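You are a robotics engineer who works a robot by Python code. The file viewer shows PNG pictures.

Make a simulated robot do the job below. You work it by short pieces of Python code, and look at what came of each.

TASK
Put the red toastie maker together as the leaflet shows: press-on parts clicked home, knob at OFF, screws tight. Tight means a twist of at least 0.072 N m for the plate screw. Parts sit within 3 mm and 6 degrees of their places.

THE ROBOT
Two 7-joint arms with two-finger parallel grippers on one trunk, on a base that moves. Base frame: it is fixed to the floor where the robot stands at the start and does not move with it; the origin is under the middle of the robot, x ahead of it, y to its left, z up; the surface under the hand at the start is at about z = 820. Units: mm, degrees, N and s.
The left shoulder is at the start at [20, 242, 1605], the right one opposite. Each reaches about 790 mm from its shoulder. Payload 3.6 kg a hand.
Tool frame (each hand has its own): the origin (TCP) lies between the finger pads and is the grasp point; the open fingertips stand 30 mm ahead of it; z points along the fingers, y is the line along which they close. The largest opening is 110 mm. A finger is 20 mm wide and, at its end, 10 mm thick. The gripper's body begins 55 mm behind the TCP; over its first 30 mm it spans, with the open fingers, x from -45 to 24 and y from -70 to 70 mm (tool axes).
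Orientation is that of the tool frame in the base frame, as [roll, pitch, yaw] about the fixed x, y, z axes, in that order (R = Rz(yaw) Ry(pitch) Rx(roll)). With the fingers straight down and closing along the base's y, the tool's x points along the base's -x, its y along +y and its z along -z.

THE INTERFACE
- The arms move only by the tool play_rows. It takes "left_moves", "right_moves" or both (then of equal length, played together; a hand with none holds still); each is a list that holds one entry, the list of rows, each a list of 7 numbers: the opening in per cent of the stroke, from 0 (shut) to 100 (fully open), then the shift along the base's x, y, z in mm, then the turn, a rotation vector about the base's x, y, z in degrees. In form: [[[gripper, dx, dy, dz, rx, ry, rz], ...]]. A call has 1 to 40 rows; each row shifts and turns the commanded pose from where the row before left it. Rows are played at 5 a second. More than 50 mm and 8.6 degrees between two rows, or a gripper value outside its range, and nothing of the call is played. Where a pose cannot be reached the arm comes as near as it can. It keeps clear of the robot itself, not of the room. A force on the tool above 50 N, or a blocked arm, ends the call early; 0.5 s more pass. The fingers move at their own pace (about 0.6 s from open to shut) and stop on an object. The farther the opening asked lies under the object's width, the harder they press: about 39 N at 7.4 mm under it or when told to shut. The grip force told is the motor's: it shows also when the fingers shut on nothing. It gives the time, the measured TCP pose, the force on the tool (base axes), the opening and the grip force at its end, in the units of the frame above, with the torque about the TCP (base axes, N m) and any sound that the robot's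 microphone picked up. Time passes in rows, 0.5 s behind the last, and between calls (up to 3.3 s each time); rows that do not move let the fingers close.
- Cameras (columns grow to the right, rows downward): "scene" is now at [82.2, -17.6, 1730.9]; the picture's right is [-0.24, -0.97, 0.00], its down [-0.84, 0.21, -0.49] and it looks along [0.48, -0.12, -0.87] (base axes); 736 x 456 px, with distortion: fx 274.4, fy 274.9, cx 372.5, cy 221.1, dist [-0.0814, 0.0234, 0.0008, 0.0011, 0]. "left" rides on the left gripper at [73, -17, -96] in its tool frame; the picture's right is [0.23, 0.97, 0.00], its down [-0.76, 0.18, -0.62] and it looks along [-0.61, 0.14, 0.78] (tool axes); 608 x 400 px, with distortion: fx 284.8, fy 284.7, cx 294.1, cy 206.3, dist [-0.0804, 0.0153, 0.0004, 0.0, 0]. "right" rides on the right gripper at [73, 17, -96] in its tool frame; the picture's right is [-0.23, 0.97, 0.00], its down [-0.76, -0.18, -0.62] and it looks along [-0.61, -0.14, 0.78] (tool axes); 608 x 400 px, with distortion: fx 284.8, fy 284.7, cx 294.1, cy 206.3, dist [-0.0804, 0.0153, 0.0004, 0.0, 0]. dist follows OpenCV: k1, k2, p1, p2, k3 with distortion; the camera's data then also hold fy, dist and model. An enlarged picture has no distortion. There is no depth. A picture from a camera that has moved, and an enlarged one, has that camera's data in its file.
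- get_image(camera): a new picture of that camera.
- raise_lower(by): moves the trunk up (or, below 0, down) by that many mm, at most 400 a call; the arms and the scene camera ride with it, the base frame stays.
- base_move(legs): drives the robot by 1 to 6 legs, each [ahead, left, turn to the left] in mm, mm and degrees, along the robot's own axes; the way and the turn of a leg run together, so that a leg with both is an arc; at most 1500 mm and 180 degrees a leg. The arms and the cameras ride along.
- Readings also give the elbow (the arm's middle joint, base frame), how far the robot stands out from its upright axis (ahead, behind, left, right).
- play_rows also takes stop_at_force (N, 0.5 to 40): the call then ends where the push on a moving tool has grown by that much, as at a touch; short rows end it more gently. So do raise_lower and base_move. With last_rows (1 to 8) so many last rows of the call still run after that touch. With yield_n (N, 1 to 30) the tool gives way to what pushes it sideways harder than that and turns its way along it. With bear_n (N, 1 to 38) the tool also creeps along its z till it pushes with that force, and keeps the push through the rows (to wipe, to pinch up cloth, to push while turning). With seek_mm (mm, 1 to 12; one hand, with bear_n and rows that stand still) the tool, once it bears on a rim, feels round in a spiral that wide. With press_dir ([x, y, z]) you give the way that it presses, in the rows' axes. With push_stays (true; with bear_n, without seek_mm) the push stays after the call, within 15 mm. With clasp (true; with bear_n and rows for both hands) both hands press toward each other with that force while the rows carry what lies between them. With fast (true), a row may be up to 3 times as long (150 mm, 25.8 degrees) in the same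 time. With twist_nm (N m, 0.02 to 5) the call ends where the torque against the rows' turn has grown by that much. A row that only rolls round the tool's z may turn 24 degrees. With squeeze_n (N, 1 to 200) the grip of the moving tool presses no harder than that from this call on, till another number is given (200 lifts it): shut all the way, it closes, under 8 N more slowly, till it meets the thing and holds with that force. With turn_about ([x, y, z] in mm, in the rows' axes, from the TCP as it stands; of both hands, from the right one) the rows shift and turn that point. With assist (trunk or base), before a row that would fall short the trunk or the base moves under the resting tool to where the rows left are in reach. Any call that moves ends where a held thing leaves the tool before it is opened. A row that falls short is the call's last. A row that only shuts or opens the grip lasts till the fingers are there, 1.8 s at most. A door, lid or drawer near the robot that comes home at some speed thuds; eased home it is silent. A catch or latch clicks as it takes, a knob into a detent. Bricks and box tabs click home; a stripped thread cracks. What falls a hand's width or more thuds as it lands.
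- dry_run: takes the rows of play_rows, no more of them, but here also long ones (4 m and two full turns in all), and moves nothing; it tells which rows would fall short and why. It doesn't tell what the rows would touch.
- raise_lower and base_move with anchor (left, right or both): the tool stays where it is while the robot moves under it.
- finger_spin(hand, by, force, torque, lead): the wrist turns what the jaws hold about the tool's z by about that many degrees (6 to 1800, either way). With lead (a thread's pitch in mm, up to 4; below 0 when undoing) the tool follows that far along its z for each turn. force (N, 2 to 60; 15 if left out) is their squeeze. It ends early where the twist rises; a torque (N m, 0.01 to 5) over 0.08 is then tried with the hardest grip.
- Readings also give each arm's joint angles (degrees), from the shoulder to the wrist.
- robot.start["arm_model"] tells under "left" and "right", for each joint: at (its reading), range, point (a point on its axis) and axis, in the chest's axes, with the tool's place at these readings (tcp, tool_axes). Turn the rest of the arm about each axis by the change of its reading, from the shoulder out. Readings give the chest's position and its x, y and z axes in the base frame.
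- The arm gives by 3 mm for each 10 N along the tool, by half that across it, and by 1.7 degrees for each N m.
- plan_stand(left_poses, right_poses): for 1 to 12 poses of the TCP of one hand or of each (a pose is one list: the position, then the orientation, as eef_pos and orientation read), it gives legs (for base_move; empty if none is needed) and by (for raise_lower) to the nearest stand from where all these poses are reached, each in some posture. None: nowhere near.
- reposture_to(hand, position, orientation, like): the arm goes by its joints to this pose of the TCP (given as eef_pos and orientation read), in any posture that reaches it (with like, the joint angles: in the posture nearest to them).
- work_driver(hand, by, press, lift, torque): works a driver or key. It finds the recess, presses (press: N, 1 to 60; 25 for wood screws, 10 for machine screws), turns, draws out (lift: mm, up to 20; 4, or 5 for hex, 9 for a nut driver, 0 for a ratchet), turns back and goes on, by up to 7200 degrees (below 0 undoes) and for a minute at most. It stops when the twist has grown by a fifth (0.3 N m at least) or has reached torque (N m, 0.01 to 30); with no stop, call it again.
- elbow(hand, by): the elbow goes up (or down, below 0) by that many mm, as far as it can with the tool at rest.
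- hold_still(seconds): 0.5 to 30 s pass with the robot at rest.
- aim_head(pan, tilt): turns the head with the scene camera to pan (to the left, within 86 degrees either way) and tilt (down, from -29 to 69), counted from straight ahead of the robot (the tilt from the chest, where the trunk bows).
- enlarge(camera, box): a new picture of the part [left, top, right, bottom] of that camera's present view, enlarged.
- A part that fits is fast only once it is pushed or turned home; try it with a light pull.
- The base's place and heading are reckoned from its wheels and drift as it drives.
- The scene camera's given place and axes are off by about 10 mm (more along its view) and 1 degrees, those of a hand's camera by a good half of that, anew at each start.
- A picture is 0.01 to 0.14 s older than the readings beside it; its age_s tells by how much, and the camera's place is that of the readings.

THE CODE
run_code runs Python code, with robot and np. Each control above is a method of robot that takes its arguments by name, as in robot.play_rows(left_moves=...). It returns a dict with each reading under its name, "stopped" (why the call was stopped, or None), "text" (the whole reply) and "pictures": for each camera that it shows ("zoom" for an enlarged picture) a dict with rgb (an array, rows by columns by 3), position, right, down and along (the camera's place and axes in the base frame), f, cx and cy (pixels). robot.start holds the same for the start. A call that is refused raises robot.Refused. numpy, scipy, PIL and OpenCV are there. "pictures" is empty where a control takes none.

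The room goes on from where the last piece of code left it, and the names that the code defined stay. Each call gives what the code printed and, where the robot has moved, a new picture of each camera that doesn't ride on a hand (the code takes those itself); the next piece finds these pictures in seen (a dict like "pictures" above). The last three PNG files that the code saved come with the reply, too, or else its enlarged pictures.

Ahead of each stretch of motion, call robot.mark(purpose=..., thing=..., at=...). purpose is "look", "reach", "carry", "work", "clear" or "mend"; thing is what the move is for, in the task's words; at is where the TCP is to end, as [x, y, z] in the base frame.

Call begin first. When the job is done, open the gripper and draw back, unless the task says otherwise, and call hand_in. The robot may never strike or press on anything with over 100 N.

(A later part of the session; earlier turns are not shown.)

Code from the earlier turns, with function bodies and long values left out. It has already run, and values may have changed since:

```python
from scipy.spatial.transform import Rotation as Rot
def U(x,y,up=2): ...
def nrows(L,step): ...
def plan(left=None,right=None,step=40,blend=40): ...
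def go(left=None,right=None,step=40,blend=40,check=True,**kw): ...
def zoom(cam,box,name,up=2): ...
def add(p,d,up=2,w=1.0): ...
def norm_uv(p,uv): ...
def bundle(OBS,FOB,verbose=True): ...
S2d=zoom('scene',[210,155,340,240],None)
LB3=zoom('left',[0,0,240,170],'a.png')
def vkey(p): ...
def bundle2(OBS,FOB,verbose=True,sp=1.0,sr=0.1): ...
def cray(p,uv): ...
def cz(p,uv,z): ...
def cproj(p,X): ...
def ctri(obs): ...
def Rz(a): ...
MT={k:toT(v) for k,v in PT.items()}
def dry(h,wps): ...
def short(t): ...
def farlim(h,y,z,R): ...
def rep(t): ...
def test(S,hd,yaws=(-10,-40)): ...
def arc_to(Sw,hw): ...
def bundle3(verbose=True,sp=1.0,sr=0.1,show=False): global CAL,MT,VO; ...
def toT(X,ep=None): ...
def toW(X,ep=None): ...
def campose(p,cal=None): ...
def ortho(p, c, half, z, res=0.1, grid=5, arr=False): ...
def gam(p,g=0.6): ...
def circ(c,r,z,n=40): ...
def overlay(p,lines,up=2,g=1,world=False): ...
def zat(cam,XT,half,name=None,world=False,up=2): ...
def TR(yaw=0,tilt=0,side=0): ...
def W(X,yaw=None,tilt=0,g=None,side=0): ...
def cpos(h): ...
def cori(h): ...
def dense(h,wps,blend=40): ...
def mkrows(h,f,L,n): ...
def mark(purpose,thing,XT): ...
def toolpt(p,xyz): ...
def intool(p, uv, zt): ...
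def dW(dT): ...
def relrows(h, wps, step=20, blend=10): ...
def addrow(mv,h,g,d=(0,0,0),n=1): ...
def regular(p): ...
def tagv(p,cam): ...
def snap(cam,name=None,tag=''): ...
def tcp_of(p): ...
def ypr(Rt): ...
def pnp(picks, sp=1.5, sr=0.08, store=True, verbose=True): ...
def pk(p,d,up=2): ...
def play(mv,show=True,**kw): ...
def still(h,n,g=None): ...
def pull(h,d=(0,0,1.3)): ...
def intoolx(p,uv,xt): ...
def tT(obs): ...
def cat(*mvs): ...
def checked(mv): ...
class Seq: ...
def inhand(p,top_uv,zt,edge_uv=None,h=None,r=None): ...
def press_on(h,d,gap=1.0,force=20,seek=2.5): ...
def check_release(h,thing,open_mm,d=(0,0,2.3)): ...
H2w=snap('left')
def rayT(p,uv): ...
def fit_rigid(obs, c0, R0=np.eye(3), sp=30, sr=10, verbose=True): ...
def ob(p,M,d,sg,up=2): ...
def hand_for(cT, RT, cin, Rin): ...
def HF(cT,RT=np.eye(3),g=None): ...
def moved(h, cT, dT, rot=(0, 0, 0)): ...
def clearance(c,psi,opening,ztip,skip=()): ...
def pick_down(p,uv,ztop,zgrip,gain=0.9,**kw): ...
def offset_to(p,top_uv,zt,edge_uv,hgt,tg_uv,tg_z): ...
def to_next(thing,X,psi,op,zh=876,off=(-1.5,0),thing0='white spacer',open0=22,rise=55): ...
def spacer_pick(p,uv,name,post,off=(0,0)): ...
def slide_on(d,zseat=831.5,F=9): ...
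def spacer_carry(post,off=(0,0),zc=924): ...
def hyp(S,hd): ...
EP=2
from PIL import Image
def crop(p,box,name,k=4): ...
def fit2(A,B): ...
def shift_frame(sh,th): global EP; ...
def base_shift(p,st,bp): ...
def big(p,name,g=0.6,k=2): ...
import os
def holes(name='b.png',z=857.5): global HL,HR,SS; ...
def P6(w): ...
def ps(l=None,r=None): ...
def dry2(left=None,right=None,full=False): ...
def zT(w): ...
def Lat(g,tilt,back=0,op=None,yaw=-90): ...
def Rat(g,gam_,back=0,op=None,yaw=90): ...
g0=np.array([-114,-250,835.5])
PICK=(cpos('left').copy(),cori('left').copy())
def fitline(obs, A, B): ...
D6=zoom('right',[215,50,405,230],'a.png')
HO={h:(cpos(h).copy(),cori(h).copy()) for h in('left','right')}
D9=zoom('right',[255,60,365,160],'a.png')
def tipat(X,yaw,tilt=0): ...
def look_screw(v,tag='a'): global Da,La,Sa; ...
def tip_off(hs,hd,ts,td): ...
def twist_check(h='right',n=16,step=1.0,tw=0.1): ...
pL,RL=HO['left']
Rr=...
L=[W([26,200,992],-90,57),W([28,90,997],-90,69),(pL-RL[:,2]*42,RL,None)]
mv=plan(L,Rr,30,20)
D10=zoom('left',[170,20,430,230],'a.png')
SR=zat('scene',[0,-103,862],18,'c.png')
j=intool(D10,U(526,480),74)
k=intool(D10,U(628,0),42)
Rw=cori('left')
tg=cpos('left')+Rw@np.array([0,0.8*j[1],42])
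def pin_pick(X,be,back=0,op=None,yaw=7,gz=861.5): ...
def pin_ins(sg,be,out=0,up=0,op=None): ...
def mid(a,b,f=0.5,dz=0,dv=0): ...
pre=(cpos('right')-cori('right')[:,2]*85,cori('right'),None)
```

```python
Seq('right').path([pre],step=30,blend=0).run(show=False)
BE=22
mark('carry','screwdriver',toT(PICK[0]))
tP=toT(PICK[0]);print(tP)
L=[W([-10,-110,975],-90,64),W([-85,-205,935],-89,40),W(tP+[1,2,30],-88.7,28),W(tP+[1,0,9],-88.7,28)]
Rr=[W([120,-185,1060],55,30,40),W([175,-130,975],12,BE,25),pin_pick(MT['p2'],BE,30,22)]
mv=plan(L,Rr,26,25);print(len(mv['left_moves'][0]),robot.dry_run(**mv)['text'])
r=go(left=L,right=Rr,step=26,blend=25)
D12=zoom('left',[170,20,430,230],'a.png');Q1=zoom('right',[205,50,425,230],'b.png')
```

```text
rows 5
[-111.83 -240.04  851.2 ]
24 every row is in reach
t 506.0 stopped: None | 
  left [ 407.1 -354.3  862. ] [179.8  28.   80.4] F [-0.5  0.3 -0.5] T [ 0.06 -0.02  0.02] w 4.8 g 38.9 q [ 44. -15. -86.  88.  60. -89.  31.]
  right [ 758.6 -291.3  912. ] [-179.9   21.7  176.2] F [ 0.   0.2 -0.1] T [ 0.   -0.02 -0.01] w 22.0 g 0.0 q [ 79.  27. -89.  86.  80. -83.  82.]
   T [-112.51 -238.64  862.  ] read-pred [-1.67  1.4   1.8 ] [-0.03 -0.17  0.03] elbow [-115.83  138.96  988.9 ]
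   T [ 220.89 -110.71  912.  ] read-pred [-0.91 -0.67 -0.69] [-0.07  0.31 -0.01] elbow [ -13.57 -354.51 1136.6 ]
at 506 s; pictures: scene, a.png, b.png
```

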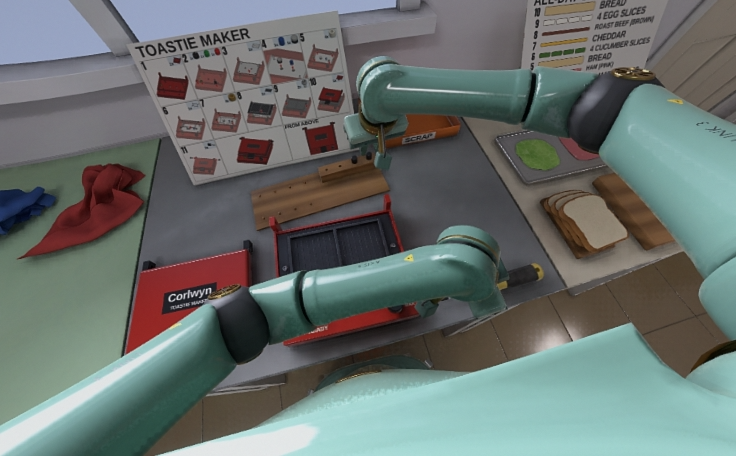

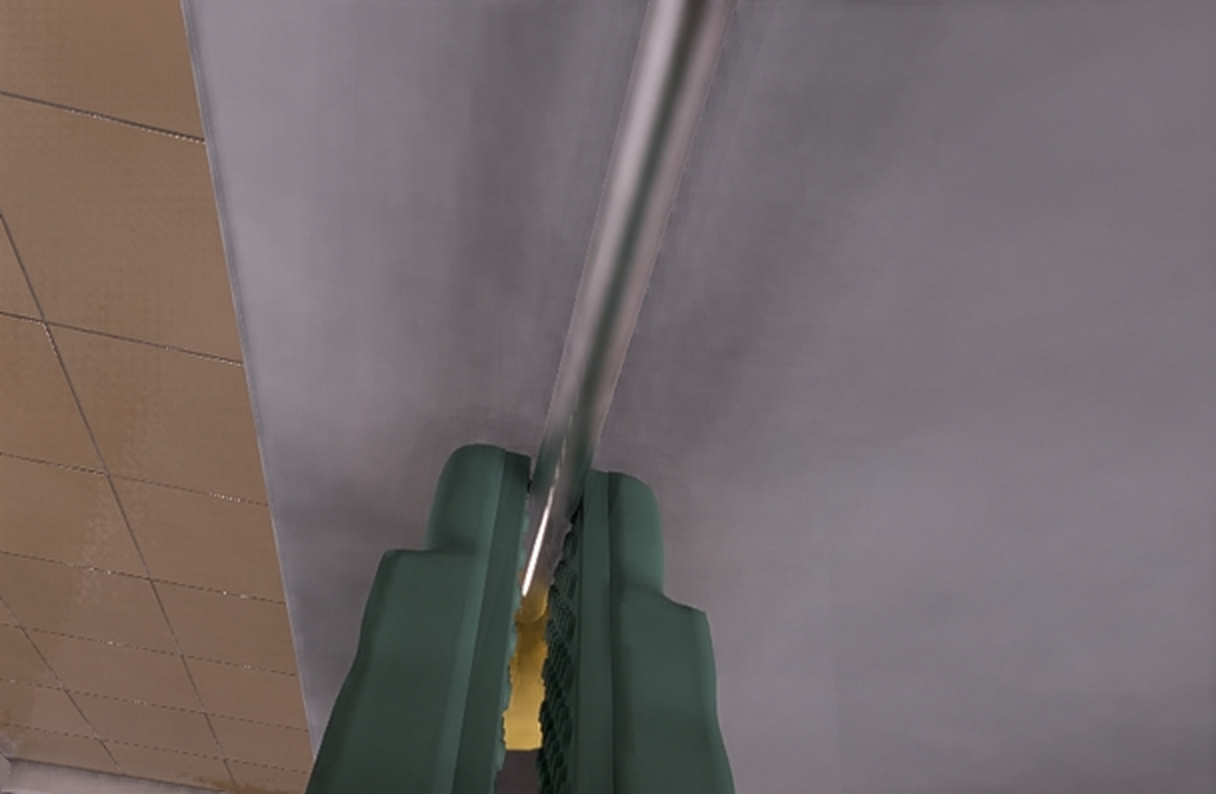

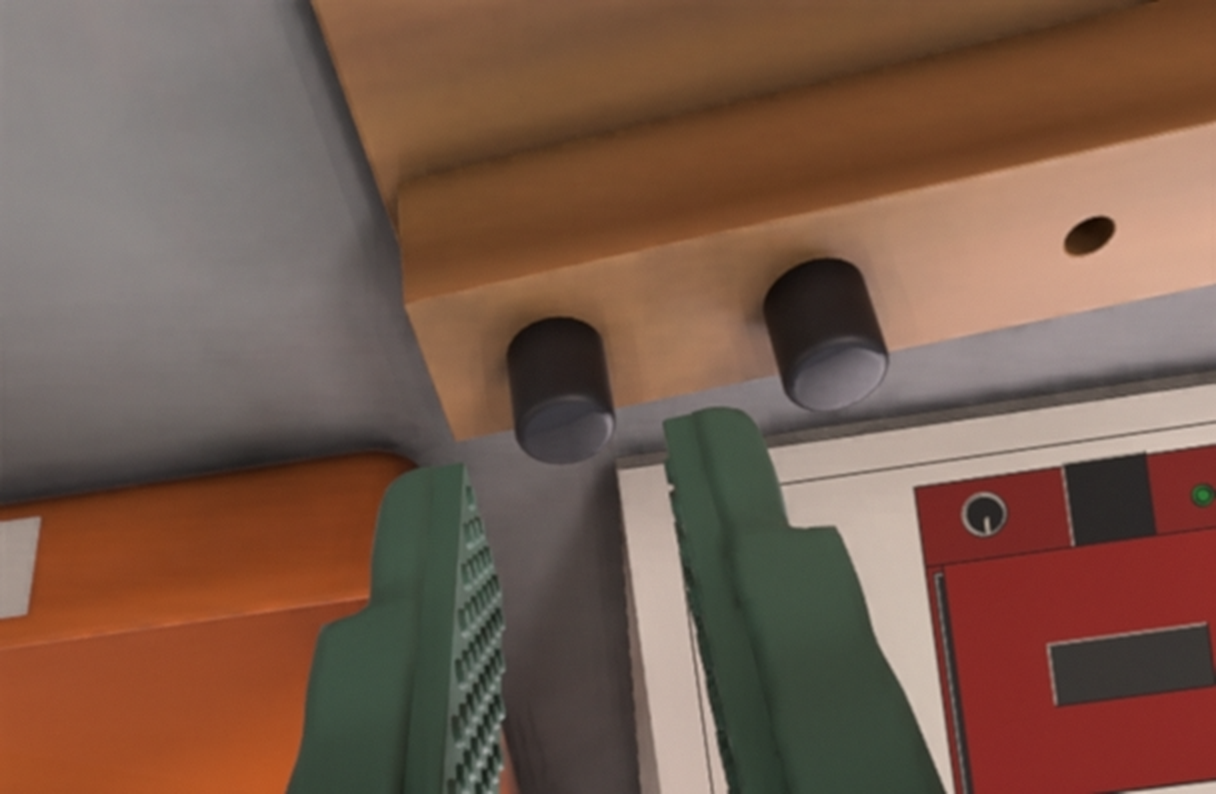

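```python
s=Seq('left');t=s.T();s.path([W(t+[0,-0.5,-13])],step=3,blend=0).run(stop_at_force=3)
mark('clear','screwdriver',[-105,-200,920])
Seq('left').grip(24).run(check=False)
D13=snap('left','a.png')
```

```text
rows 7
t 508.0 stopped: stopped in row 7 (left hand): the force on the tool changed by as much as was asked; the commanded pose now lies on the row's line, as far along as the tool got | 
  left [ 407.2 -355.2  852.4] [179.8  28.1  80.2] F [0.6 0.4 1.8] T [-0.05  0.03 -0.05] w 4.8 g 39.1 q [ 43. -14. -86.  86.  59. -87.  30.]
   T [-112.24 -239.51  852.4 ] read-pred [-1.41  1.03  5.2 ] [-0.13 -0.16 -0.17] elbow [-116.83  141.52  989.8 ]
rows 1
t 508.7 stopped: None | 
  left [ 407.3 -355.   852.3] [179.8  28.1  80.2] F [ 0.1 -0.7 -0.3] T [ 0.    0.   -0.01] w 24.0 g 0.0 q [ 43. -14. -86.  86.  59. -87.  30.]
   T [-112.18 -239.29  852.3 ] read-pred [ 0.06  0.22 -0.1 ] [0. 0. 0.] elbow [-117.85  135.72  986.3 ]
at 509 s; pictures: scene, a.png
```

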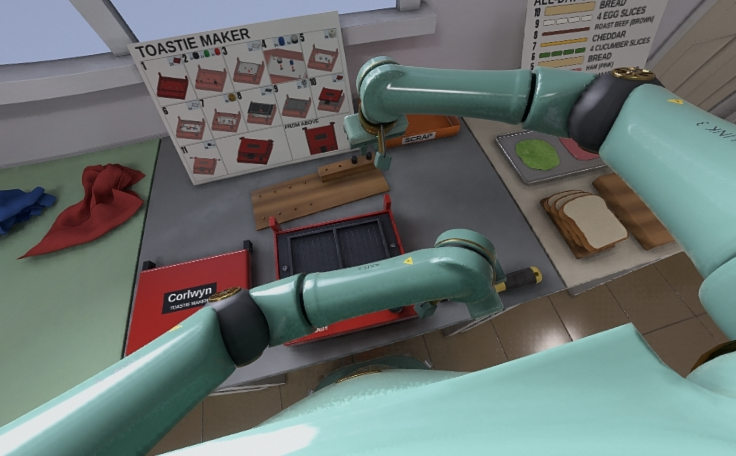

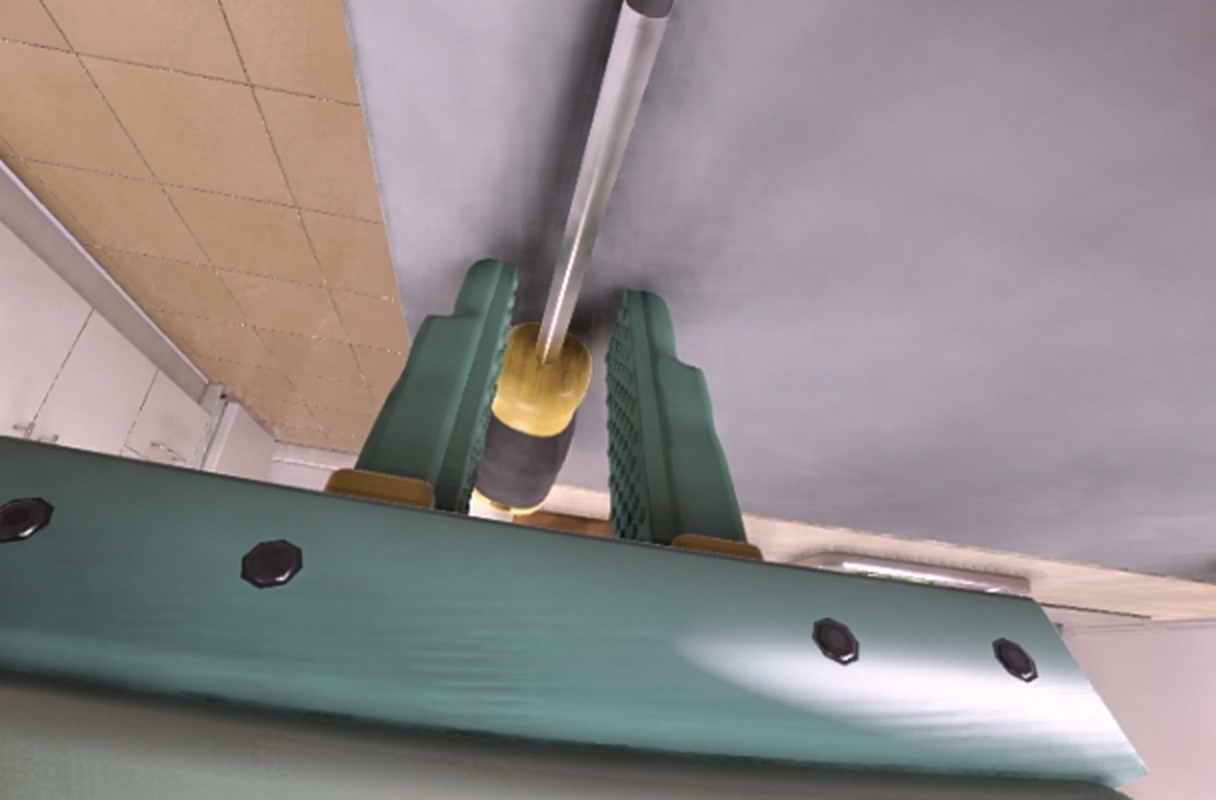

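```python
names=[k for k,v in globals().items() if isinstance(v,dict) and 'rgb' in v and 'ep' in v]
out=[]
for k in names:
    p=globals()[k]
    try:
        X=np.array([-100,285,845.]) if p['ep']<3 else np.array([-103,286,845.])
        Xw=toW(X,p['ep']);uv=cproj(p,Xw);dep=(Xw-p['position'])@np.array(p['along']);H,Wd=p['rgb'].shape[:2]
        if dep>0 and 0<uv[0]<Wd and 0<uv[1]<H: out.append((k,p['cam'],p['ep'],round(p['f']/dep,2),toT(p['position'],p['ep']).round().tolist()))
    except Exception as e: pass
for o in sorted(out,key=lambda o:-o[3])[:14]: print(o)
I=Image.fromarray(gam(D6,0.6)['rgb']).crop((170,80,560,260));I.resize((I.width*4,I.height*4),Image.LANCZOS).save('a.png')
L3=zoom('scene',[165,120,365,200],'b.png')
```

```text
('LB3', 'left', 0, np.float64(3.31), [-241.0, 321.0, 998.0])
('LB2', 'left', 0, np.float64(3.18), [-239.0, 322.0, 1068.0])
('S2d', 'scene', 0, np.float64(2.12), [-462.0, 35.0, 1421.0])
('D7', 'right', 4, np.float64(1.99), [13.0, -246.0, 1070.0])
('D8', 'right', 4, np.float64(1.99), [12.0, -246.0, 1070.0])
('D9', 'right', 4, np.float64(1.99), [13.0, -245.0, 1069.0])
('SE', 'scene', 0, np.float64(1.71), [-492.0, 30.0, 1730.0])
('H2w', 'left', 1, np.float64(1.69), [-177.0, 104.0, 1014.0])
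('D5', 'right', 4, np.float64(1.65), [13.0, -311.0, 1150.0])
('L3', 'left', 0, np.float64(1.61), [-241.0, 321.0, 998.0])
('LA', 'left', 0, np.float64(1.29), [-379.0, 102.0, 1200.0])
('D6', 'right', 4, np.float64(1.1), [13.0, -250.0, 1073.0])
('E5', 'right', 2, np.float64(0.84), [-17.0, -106.0, 990.0])
('D4r', 'right', 4, np.float64(0.82), [13.0, -311.0, 1150.0])
at 509 s; pictures: a.png, b.png
```

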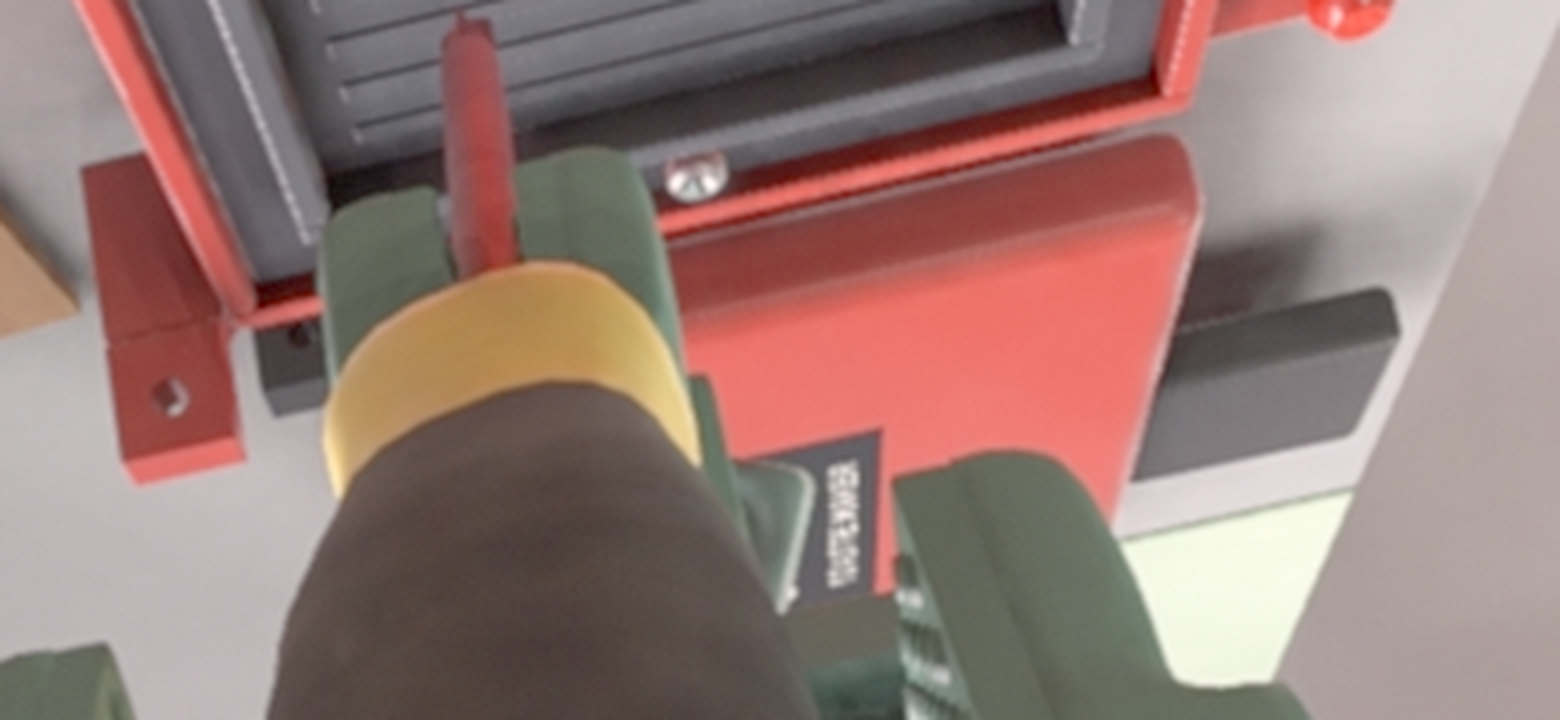

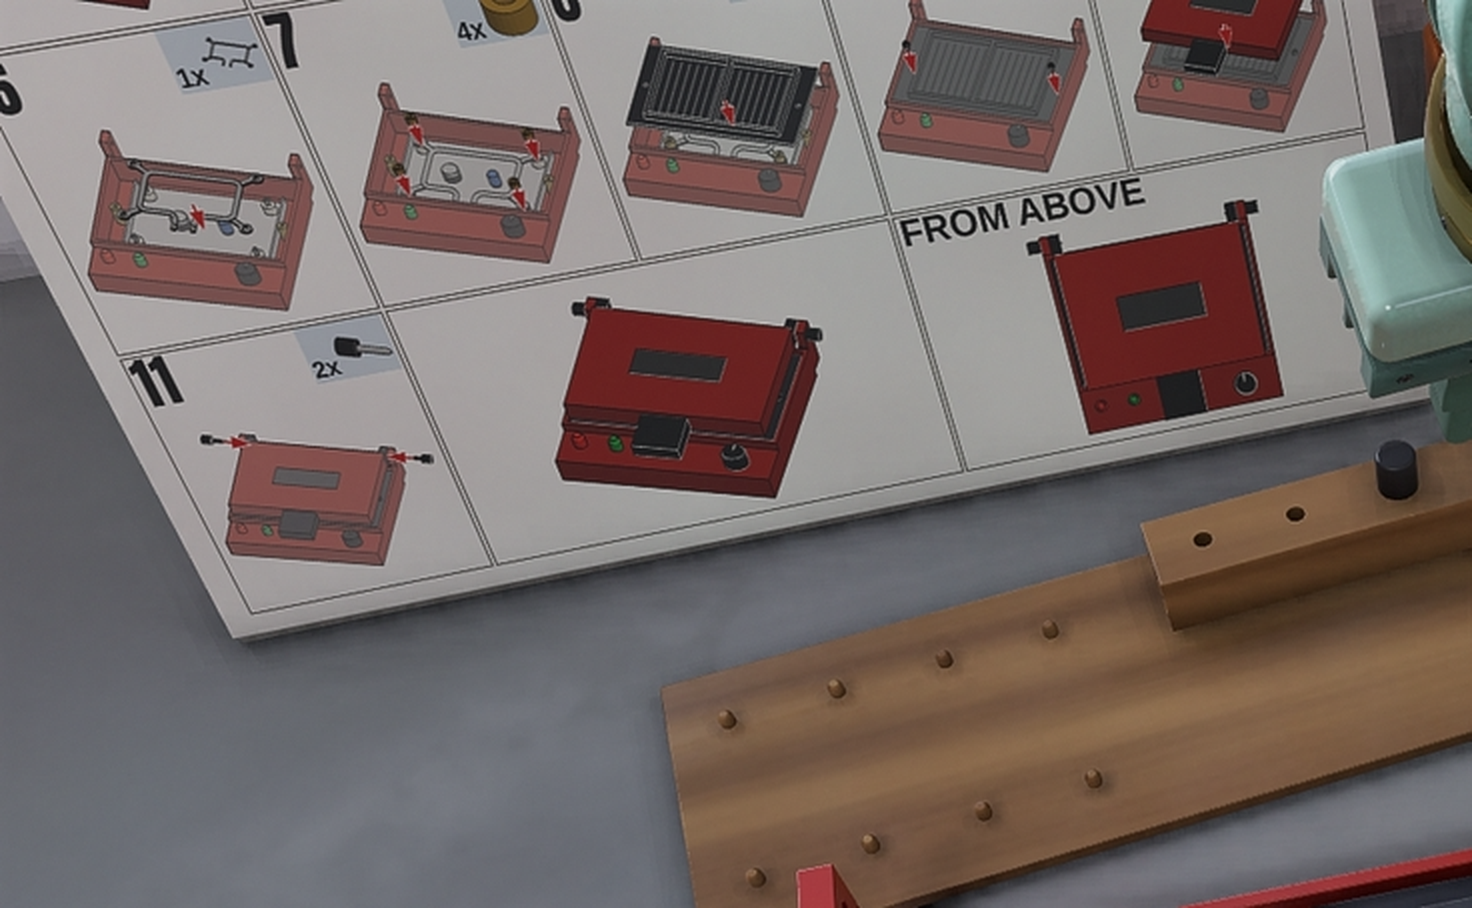

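```python
big(LB3,'a.png',0.6);big(S2d,'b.png',0.7);big(H2w,'c.png',0.6)
```

```text
at 509 s; pictures: a.png, b.png, c.png
```

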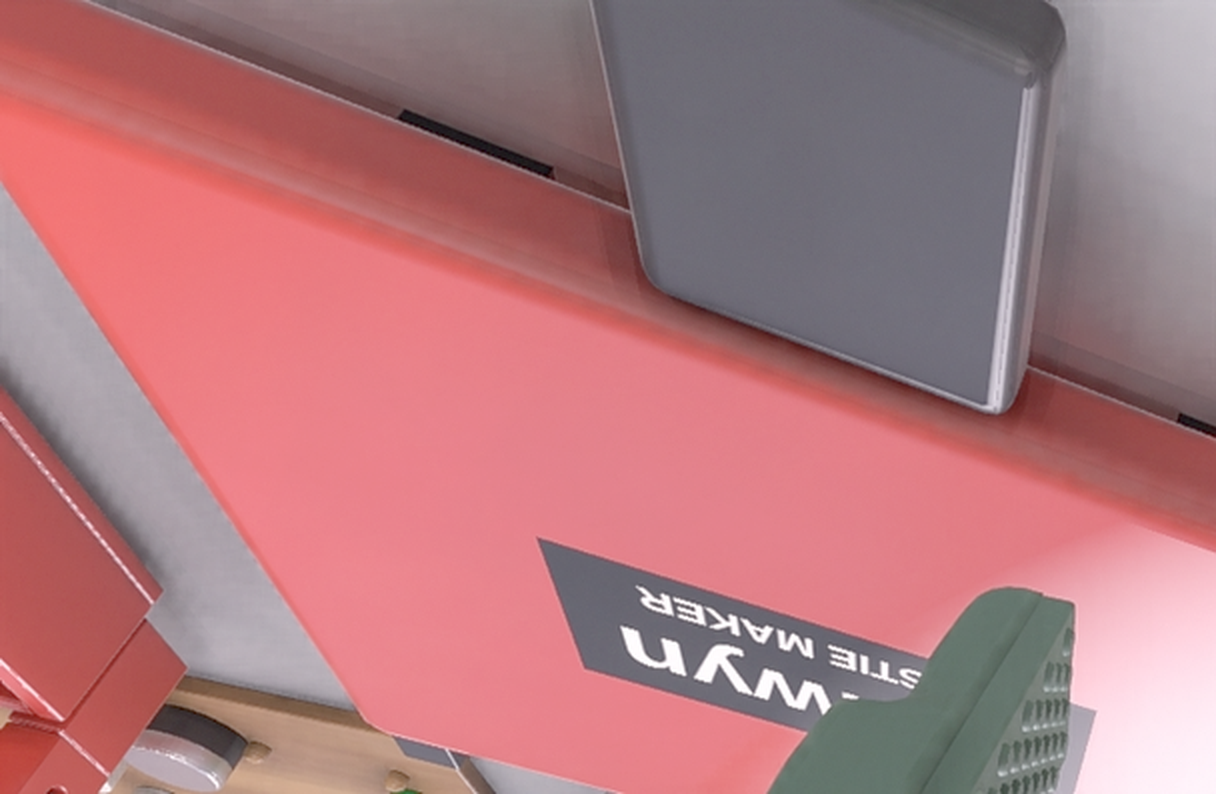

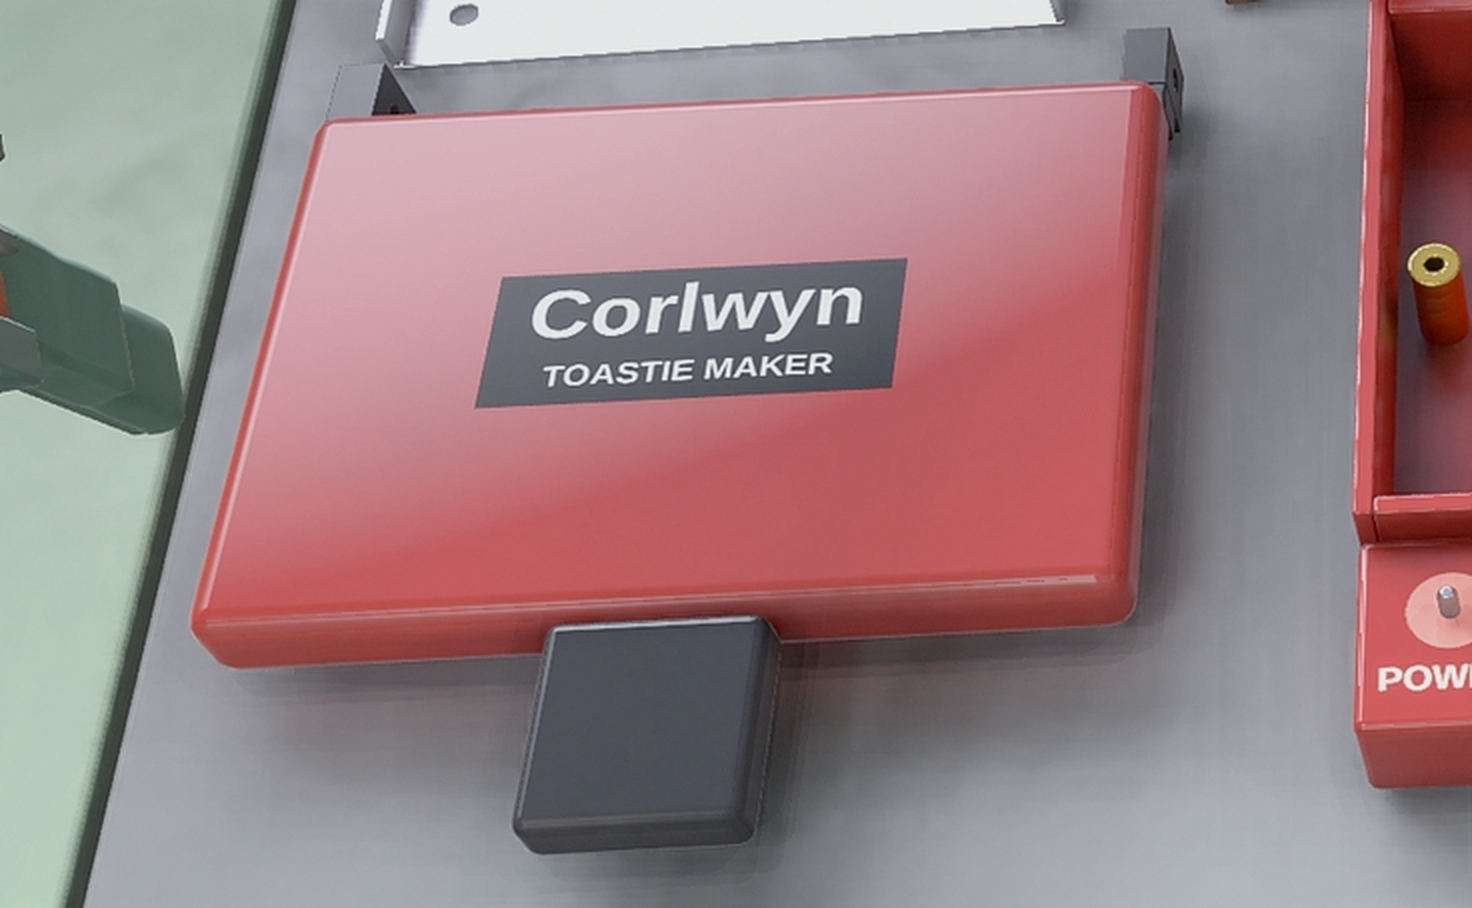

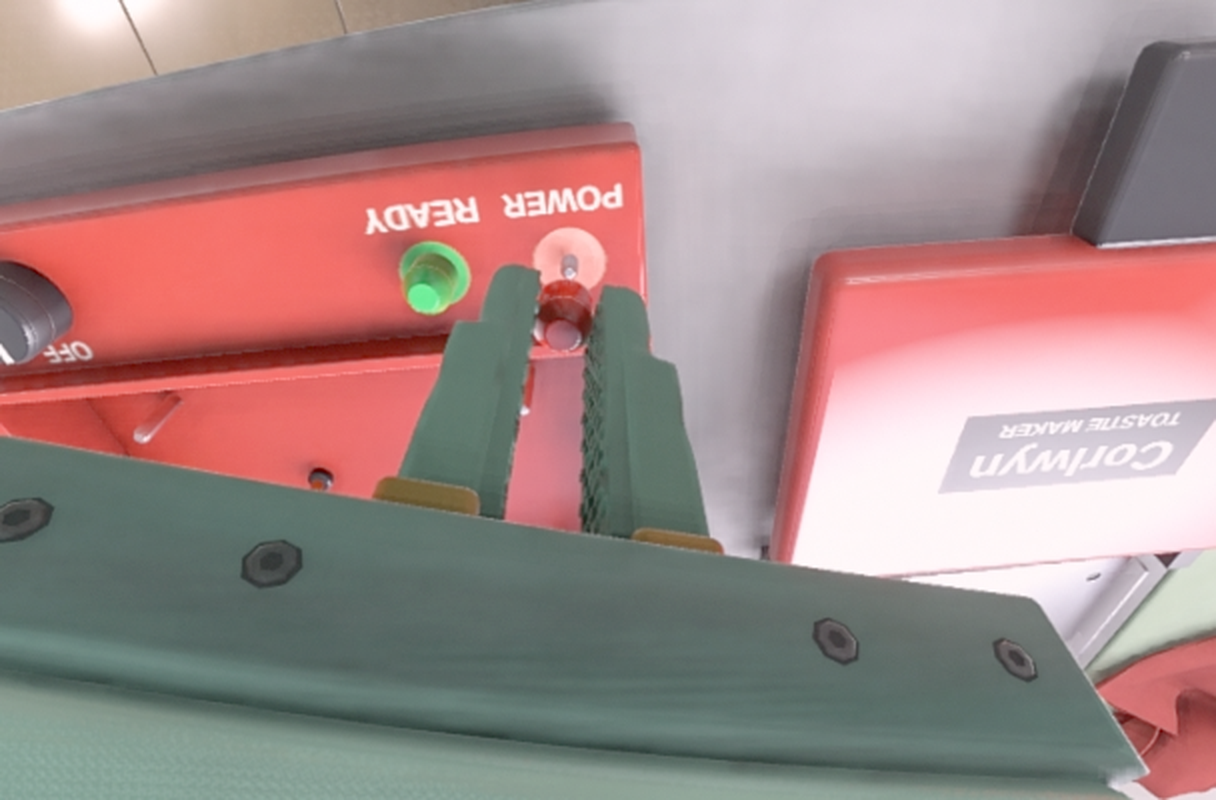

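```python
def f4(X): return toT(toW(X,2),EP)
for n,o in dict(hBR=[(S2d,(764,619)),(LB3,(657,281)),(H2w,(1099,244))],hBL=[(S2d,(551,628)),(LB3,(994,406))],hFL=[(S2d,(523,818)),(LB3,(1023,72))],hFR=[(S2d,(737,809)),(H2w,(1178,62))],
              labFR=[(S2d,(892,387)),(LB3,(538,538)),(H2w,(968,417))],labBR=[(S2d,(907,258)),(LB3,(585,668)),(H2w,(939,493))]).items():
    X,e=tT([(p,U(*a)) for p,a in o]);print(n,f4(X).round(1),e.round(1))
print('handle bottom front (u=-134)',[f4(toT(cz(S2d,U(*a),z),0)).round(1) for a in((645,849),) for z in(836,840,844)])
print('lid bottom front',[f4(toT(cz(S2d,U(*a),z),0)).round(1) for a in((900,636),) for z in(826,830,834)])
print('lid top',[f4(toT(cz(S2d,U(*a),854),0)).round(1) for a in((326,123),(1143,85),(205,608),(1108,572))])
Lup=[Lat(g0,28,45),W([-95,-140,960],-88,26),W([-50,40,975],-55,5)]
for tl in(0,-15,-25,-35):
    def hp(u,v,z): R=TR(0,tl);return (toW([u,v,z])-R[:,2]*18,R)
    print(tl,dry2(Lup+[hp(-102,286,900),hp(-102,286,848),hp(-102,286,925),hp(-90,0,925),hp(-90,0,884)],None))
```

```text
hBR [-95.5 261.2 848.1] [1.1 0.5 0.6]
hBL [-96.2 308.5 849. ] [0.9 0.1]
hFL [-145.4  307.4  847.9] [1.  0.1]
hFR [-145.6  259.3  849.6] [0.2 0. ]
labFR [-34.4 235.5 853.7] [0.4 0.5 0.4]
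labBR [  4.6 235.9 854.1] [0.6 0.4 0.3]
handle bottom front (u=-134) [array([-147.3,  284.4,  836. ]), array([-149.4,  282.6,  840. ]), array([-151.5,  280.9,  844. ])]
lid bottom front [array([-87.4, 235.7, 826. ]), array([-89.8, 234.3, 830. ]), array([-92.3, 233. , 834. ])]
lid top [array([ 57.3, 389.4, 854. ]), array([ 58.7, 180.8, 854. ]), array([-88.7, 387.6, 854. ]), array([-89.8, 179.7, 854. ])]
0 left hand would fall short: row 4, 5, 6, 7, 8 (row 4: joint 4 at its end (1 is at the shoulder); short by 123.0 mm and 27.0 degrees; the last pose is in reach with the trunk moved by 50.0 mm; with assist the robot looks for a place from which the rows are in reach)
-15 every row is in reach
-25 every row is in reach
-35 every row is in reach
at 509 s; pictures: scene
```

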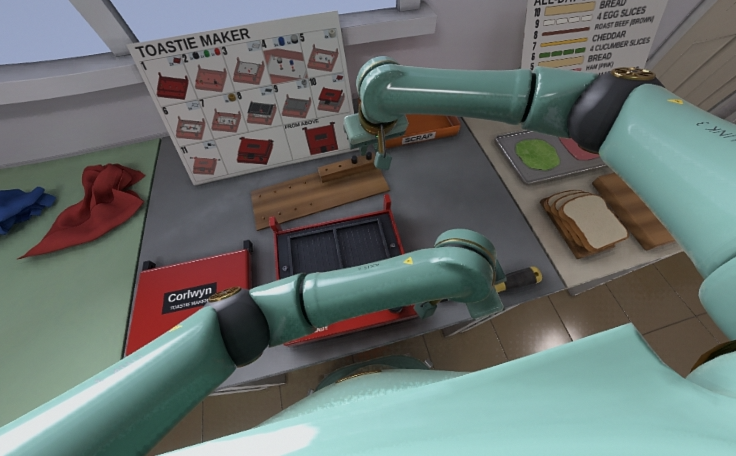

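```python
pnp(pk(Q1,{'p2':(565,430),'p1':(840,375)})+[(Q1,np.r_[MT['s2'][:2],850.5],U(1089,235))])
P=tcp_of(Q1)[0];X=toT(cz(Q1,U(565,430),864.8));tg=pin_pick(X,BE,0,21);d=toT(tg[0])-P;print(P,X,d,toT(cpos('right')))
print('head bottom edge',toT(cz(Q1,U(557,317),850.5)),'dia',np.linalg.norm(cz(Q1,U(513,425),862)-cz(Q1,U(615,415),862)))
TLD=-18
def hp(u,v,z,back=0,op=None,yaw=0): R=TR(yaw,TLD);return (toW([u,v,z])-R[:,2]*(16+back),R,None if op is None else op/1.1)
mark('reach','lid',toT(hp(-110,285,842)[0]))
t=Seq('left').T();tr=Seq('right').T()
L=[W(t+[0,18,38],-88.7,28,24),W([-92,-130,960],-84,22,30),W([-50,50,975],-48,-2,48),W([-70,230,945],-8,-16,64),hp(-110,285,842,42,66)]
Rr=[W(tr+d*[0.5,1,0.45],7,BE,21),W(tr+d,7,BE,21)]
mv=plan(L,Rr,36,30);print(len(mv['left_moves'][0]),robot.dry_run(**mv)['text'])
r=go(left=L,right=Rr,step=36,blend=30)
K1=snap('left','a.png');big(K1,'a.png',0.6);Q2=zoom('right',[225,70,395,220],'b.png');big(Q2,'b.png',0.7);S55=zat('scene',[-25,285,850],135,'c.png');big(S55,'c.png',0.7)
```

```text
pnp [ 0.01 -0.01 -0.01  1.78  0.35 -0.88] res [ 0.2  0.2 -0.2 -5.   0.1  1.3]
[ 222.76 -109.14  910.98] [ 239.17 -107.93  864.8 ] [ 10.24   0.45 -26.11] [ 221.81 -110.03  912.69]
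head bottom edge [ 232.68 -107.17  850.5 ] dia 13.917736183597574
23 every row is in reach
t 514.1 stopped: None | 
  left [524.3 156.5 895.6] [180.  -18.2 169.1] F [-0.3  0.1  0.1] T [ 0.    0.04 -0.01] w 66.2 g 0.0 q [  60.   69.  -83.  131.  112. -106.   95.]
  right [ 768.5 -291.5  887.2] [-179.8   21.8  176.3] F [0.9 0.7 0.2] T [ 0.02  0.   -0.01] w 22.0 g 0.1 q [ 76.  24. -89.  80.  77. -79.  78.]
   T [-93.39 285.08 895.6 ] read-pred [-1.31  0.08 -1.56] [ 0.04  0.2  -0.07] elbow [-182.5   523.58 1145.8 ]
   T [ 230.65 -109.05  887.2 ] read-pred [-1.39  0.54  0.62] [-0.17  0.21  0.06] elbow [ -14.19 -339.56 1124.  ]
at 514 s; pictures: scene, a.png, b.png, c.png
```

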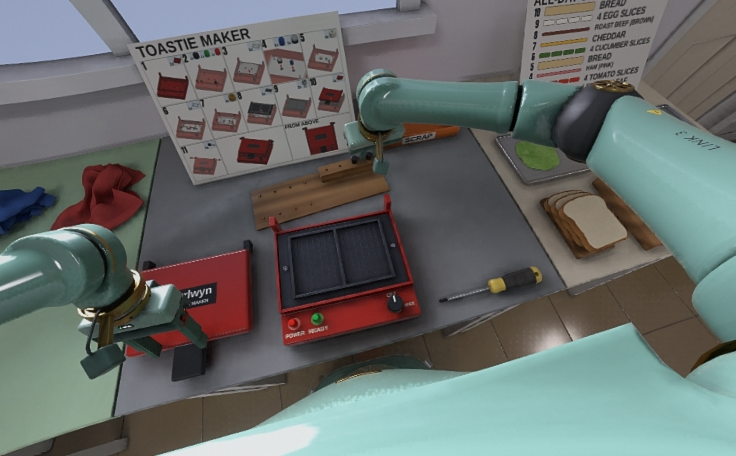

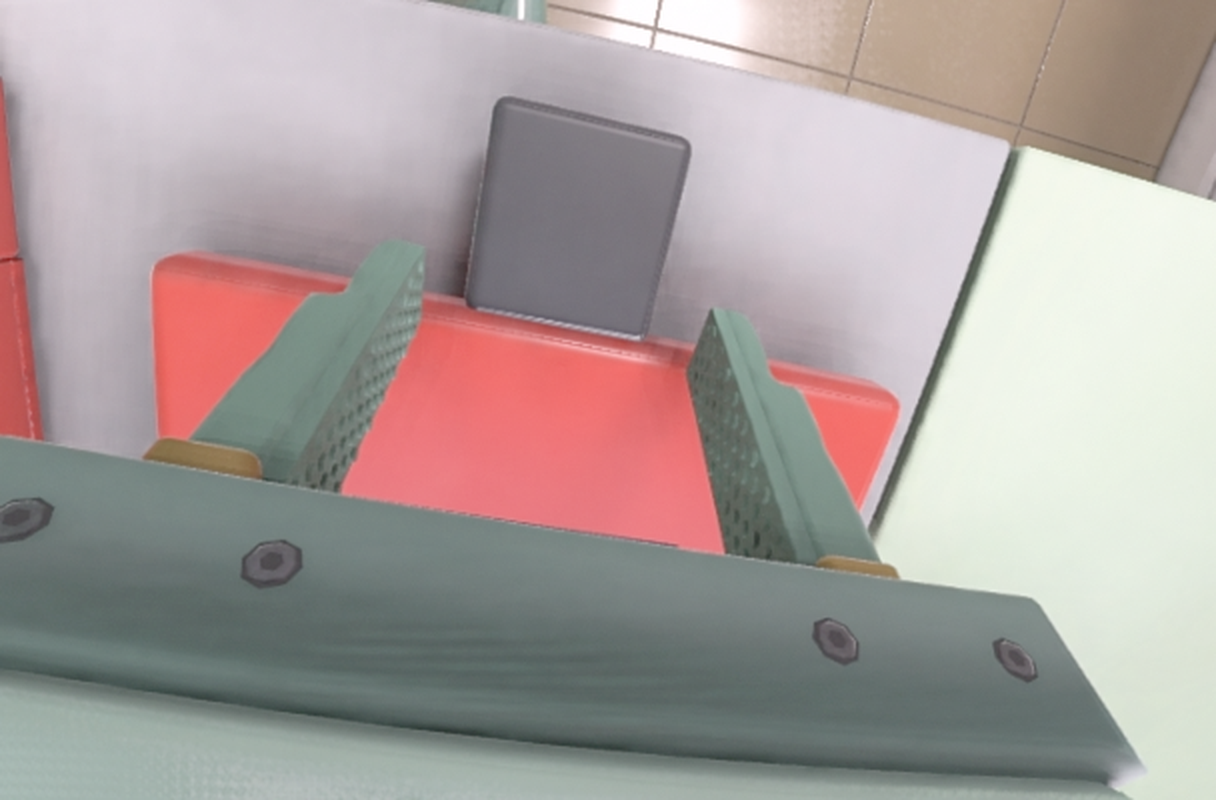

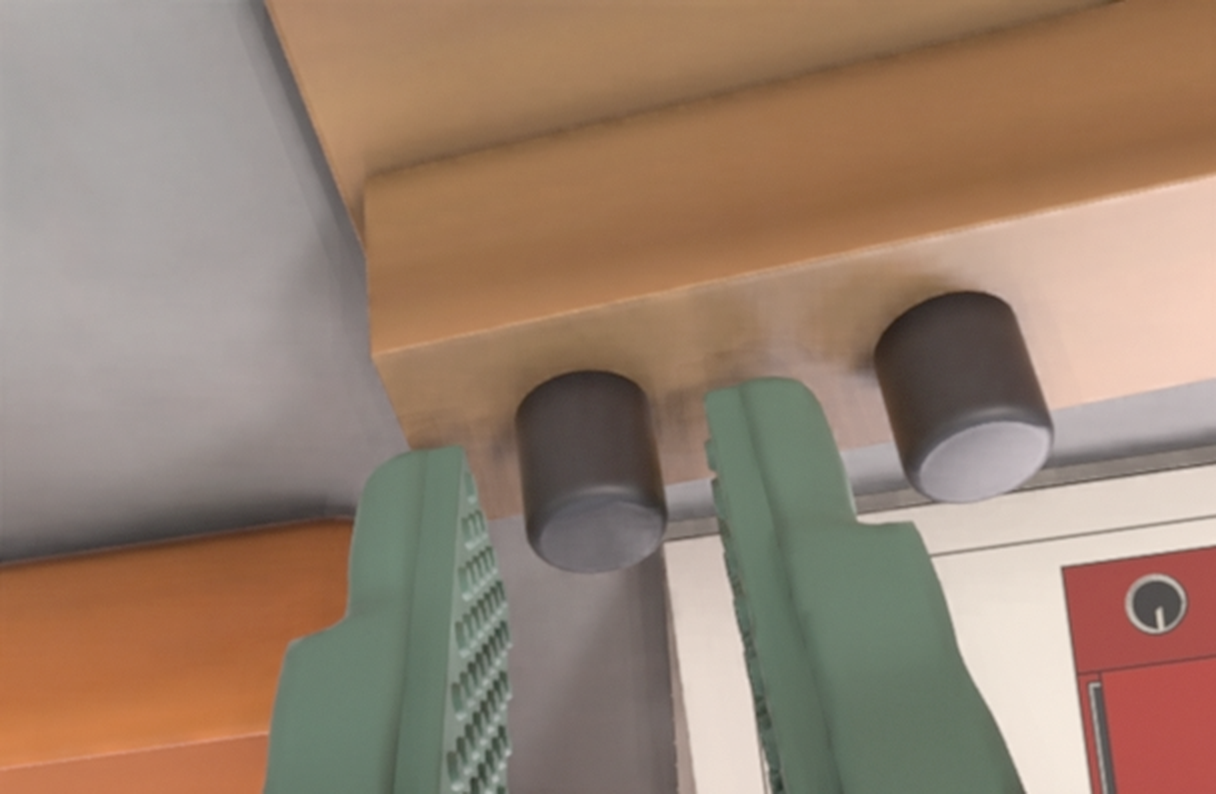

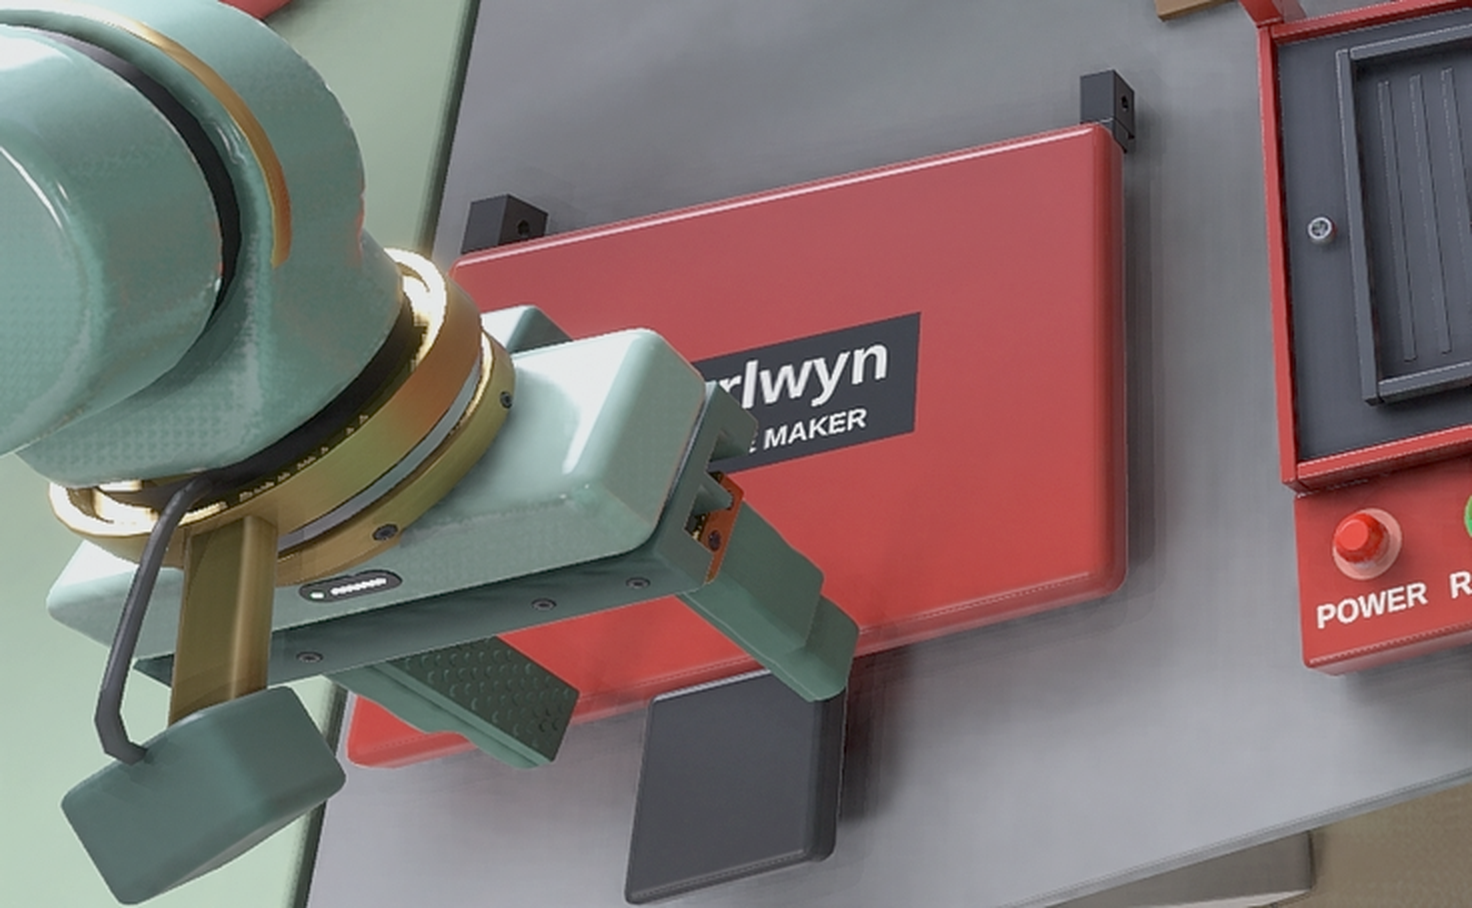

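```python
ZA=zat('scene',[72,183,845],20,'x.png');ZB=zat('scene',[72,388,845],24,'x.png');ZC=zat('scene',[91,114,878],20,'x.png');ZD=zat('scene',[91,-114,878],20,'x.png');os.remove('x.png')
def four(ps,name,g=0.6):
    a=[gam(p,g)['rgb'] for p in ps];Image.fromarray(np.vstack([np.hstack(a[:2]),np.hstack(a[2:])])).save(name)
four([ZA,ZB,ZC,ZD],'a.png')
I=Image.fromarray(gam(D9,0.55)['rgb']).crop((80,200,280,330));I.resize((I.width*8,I.height*8),Image.LANCZOS).save('b.png')
```

```text
at 514 s; pictures: a.png, b.png
```

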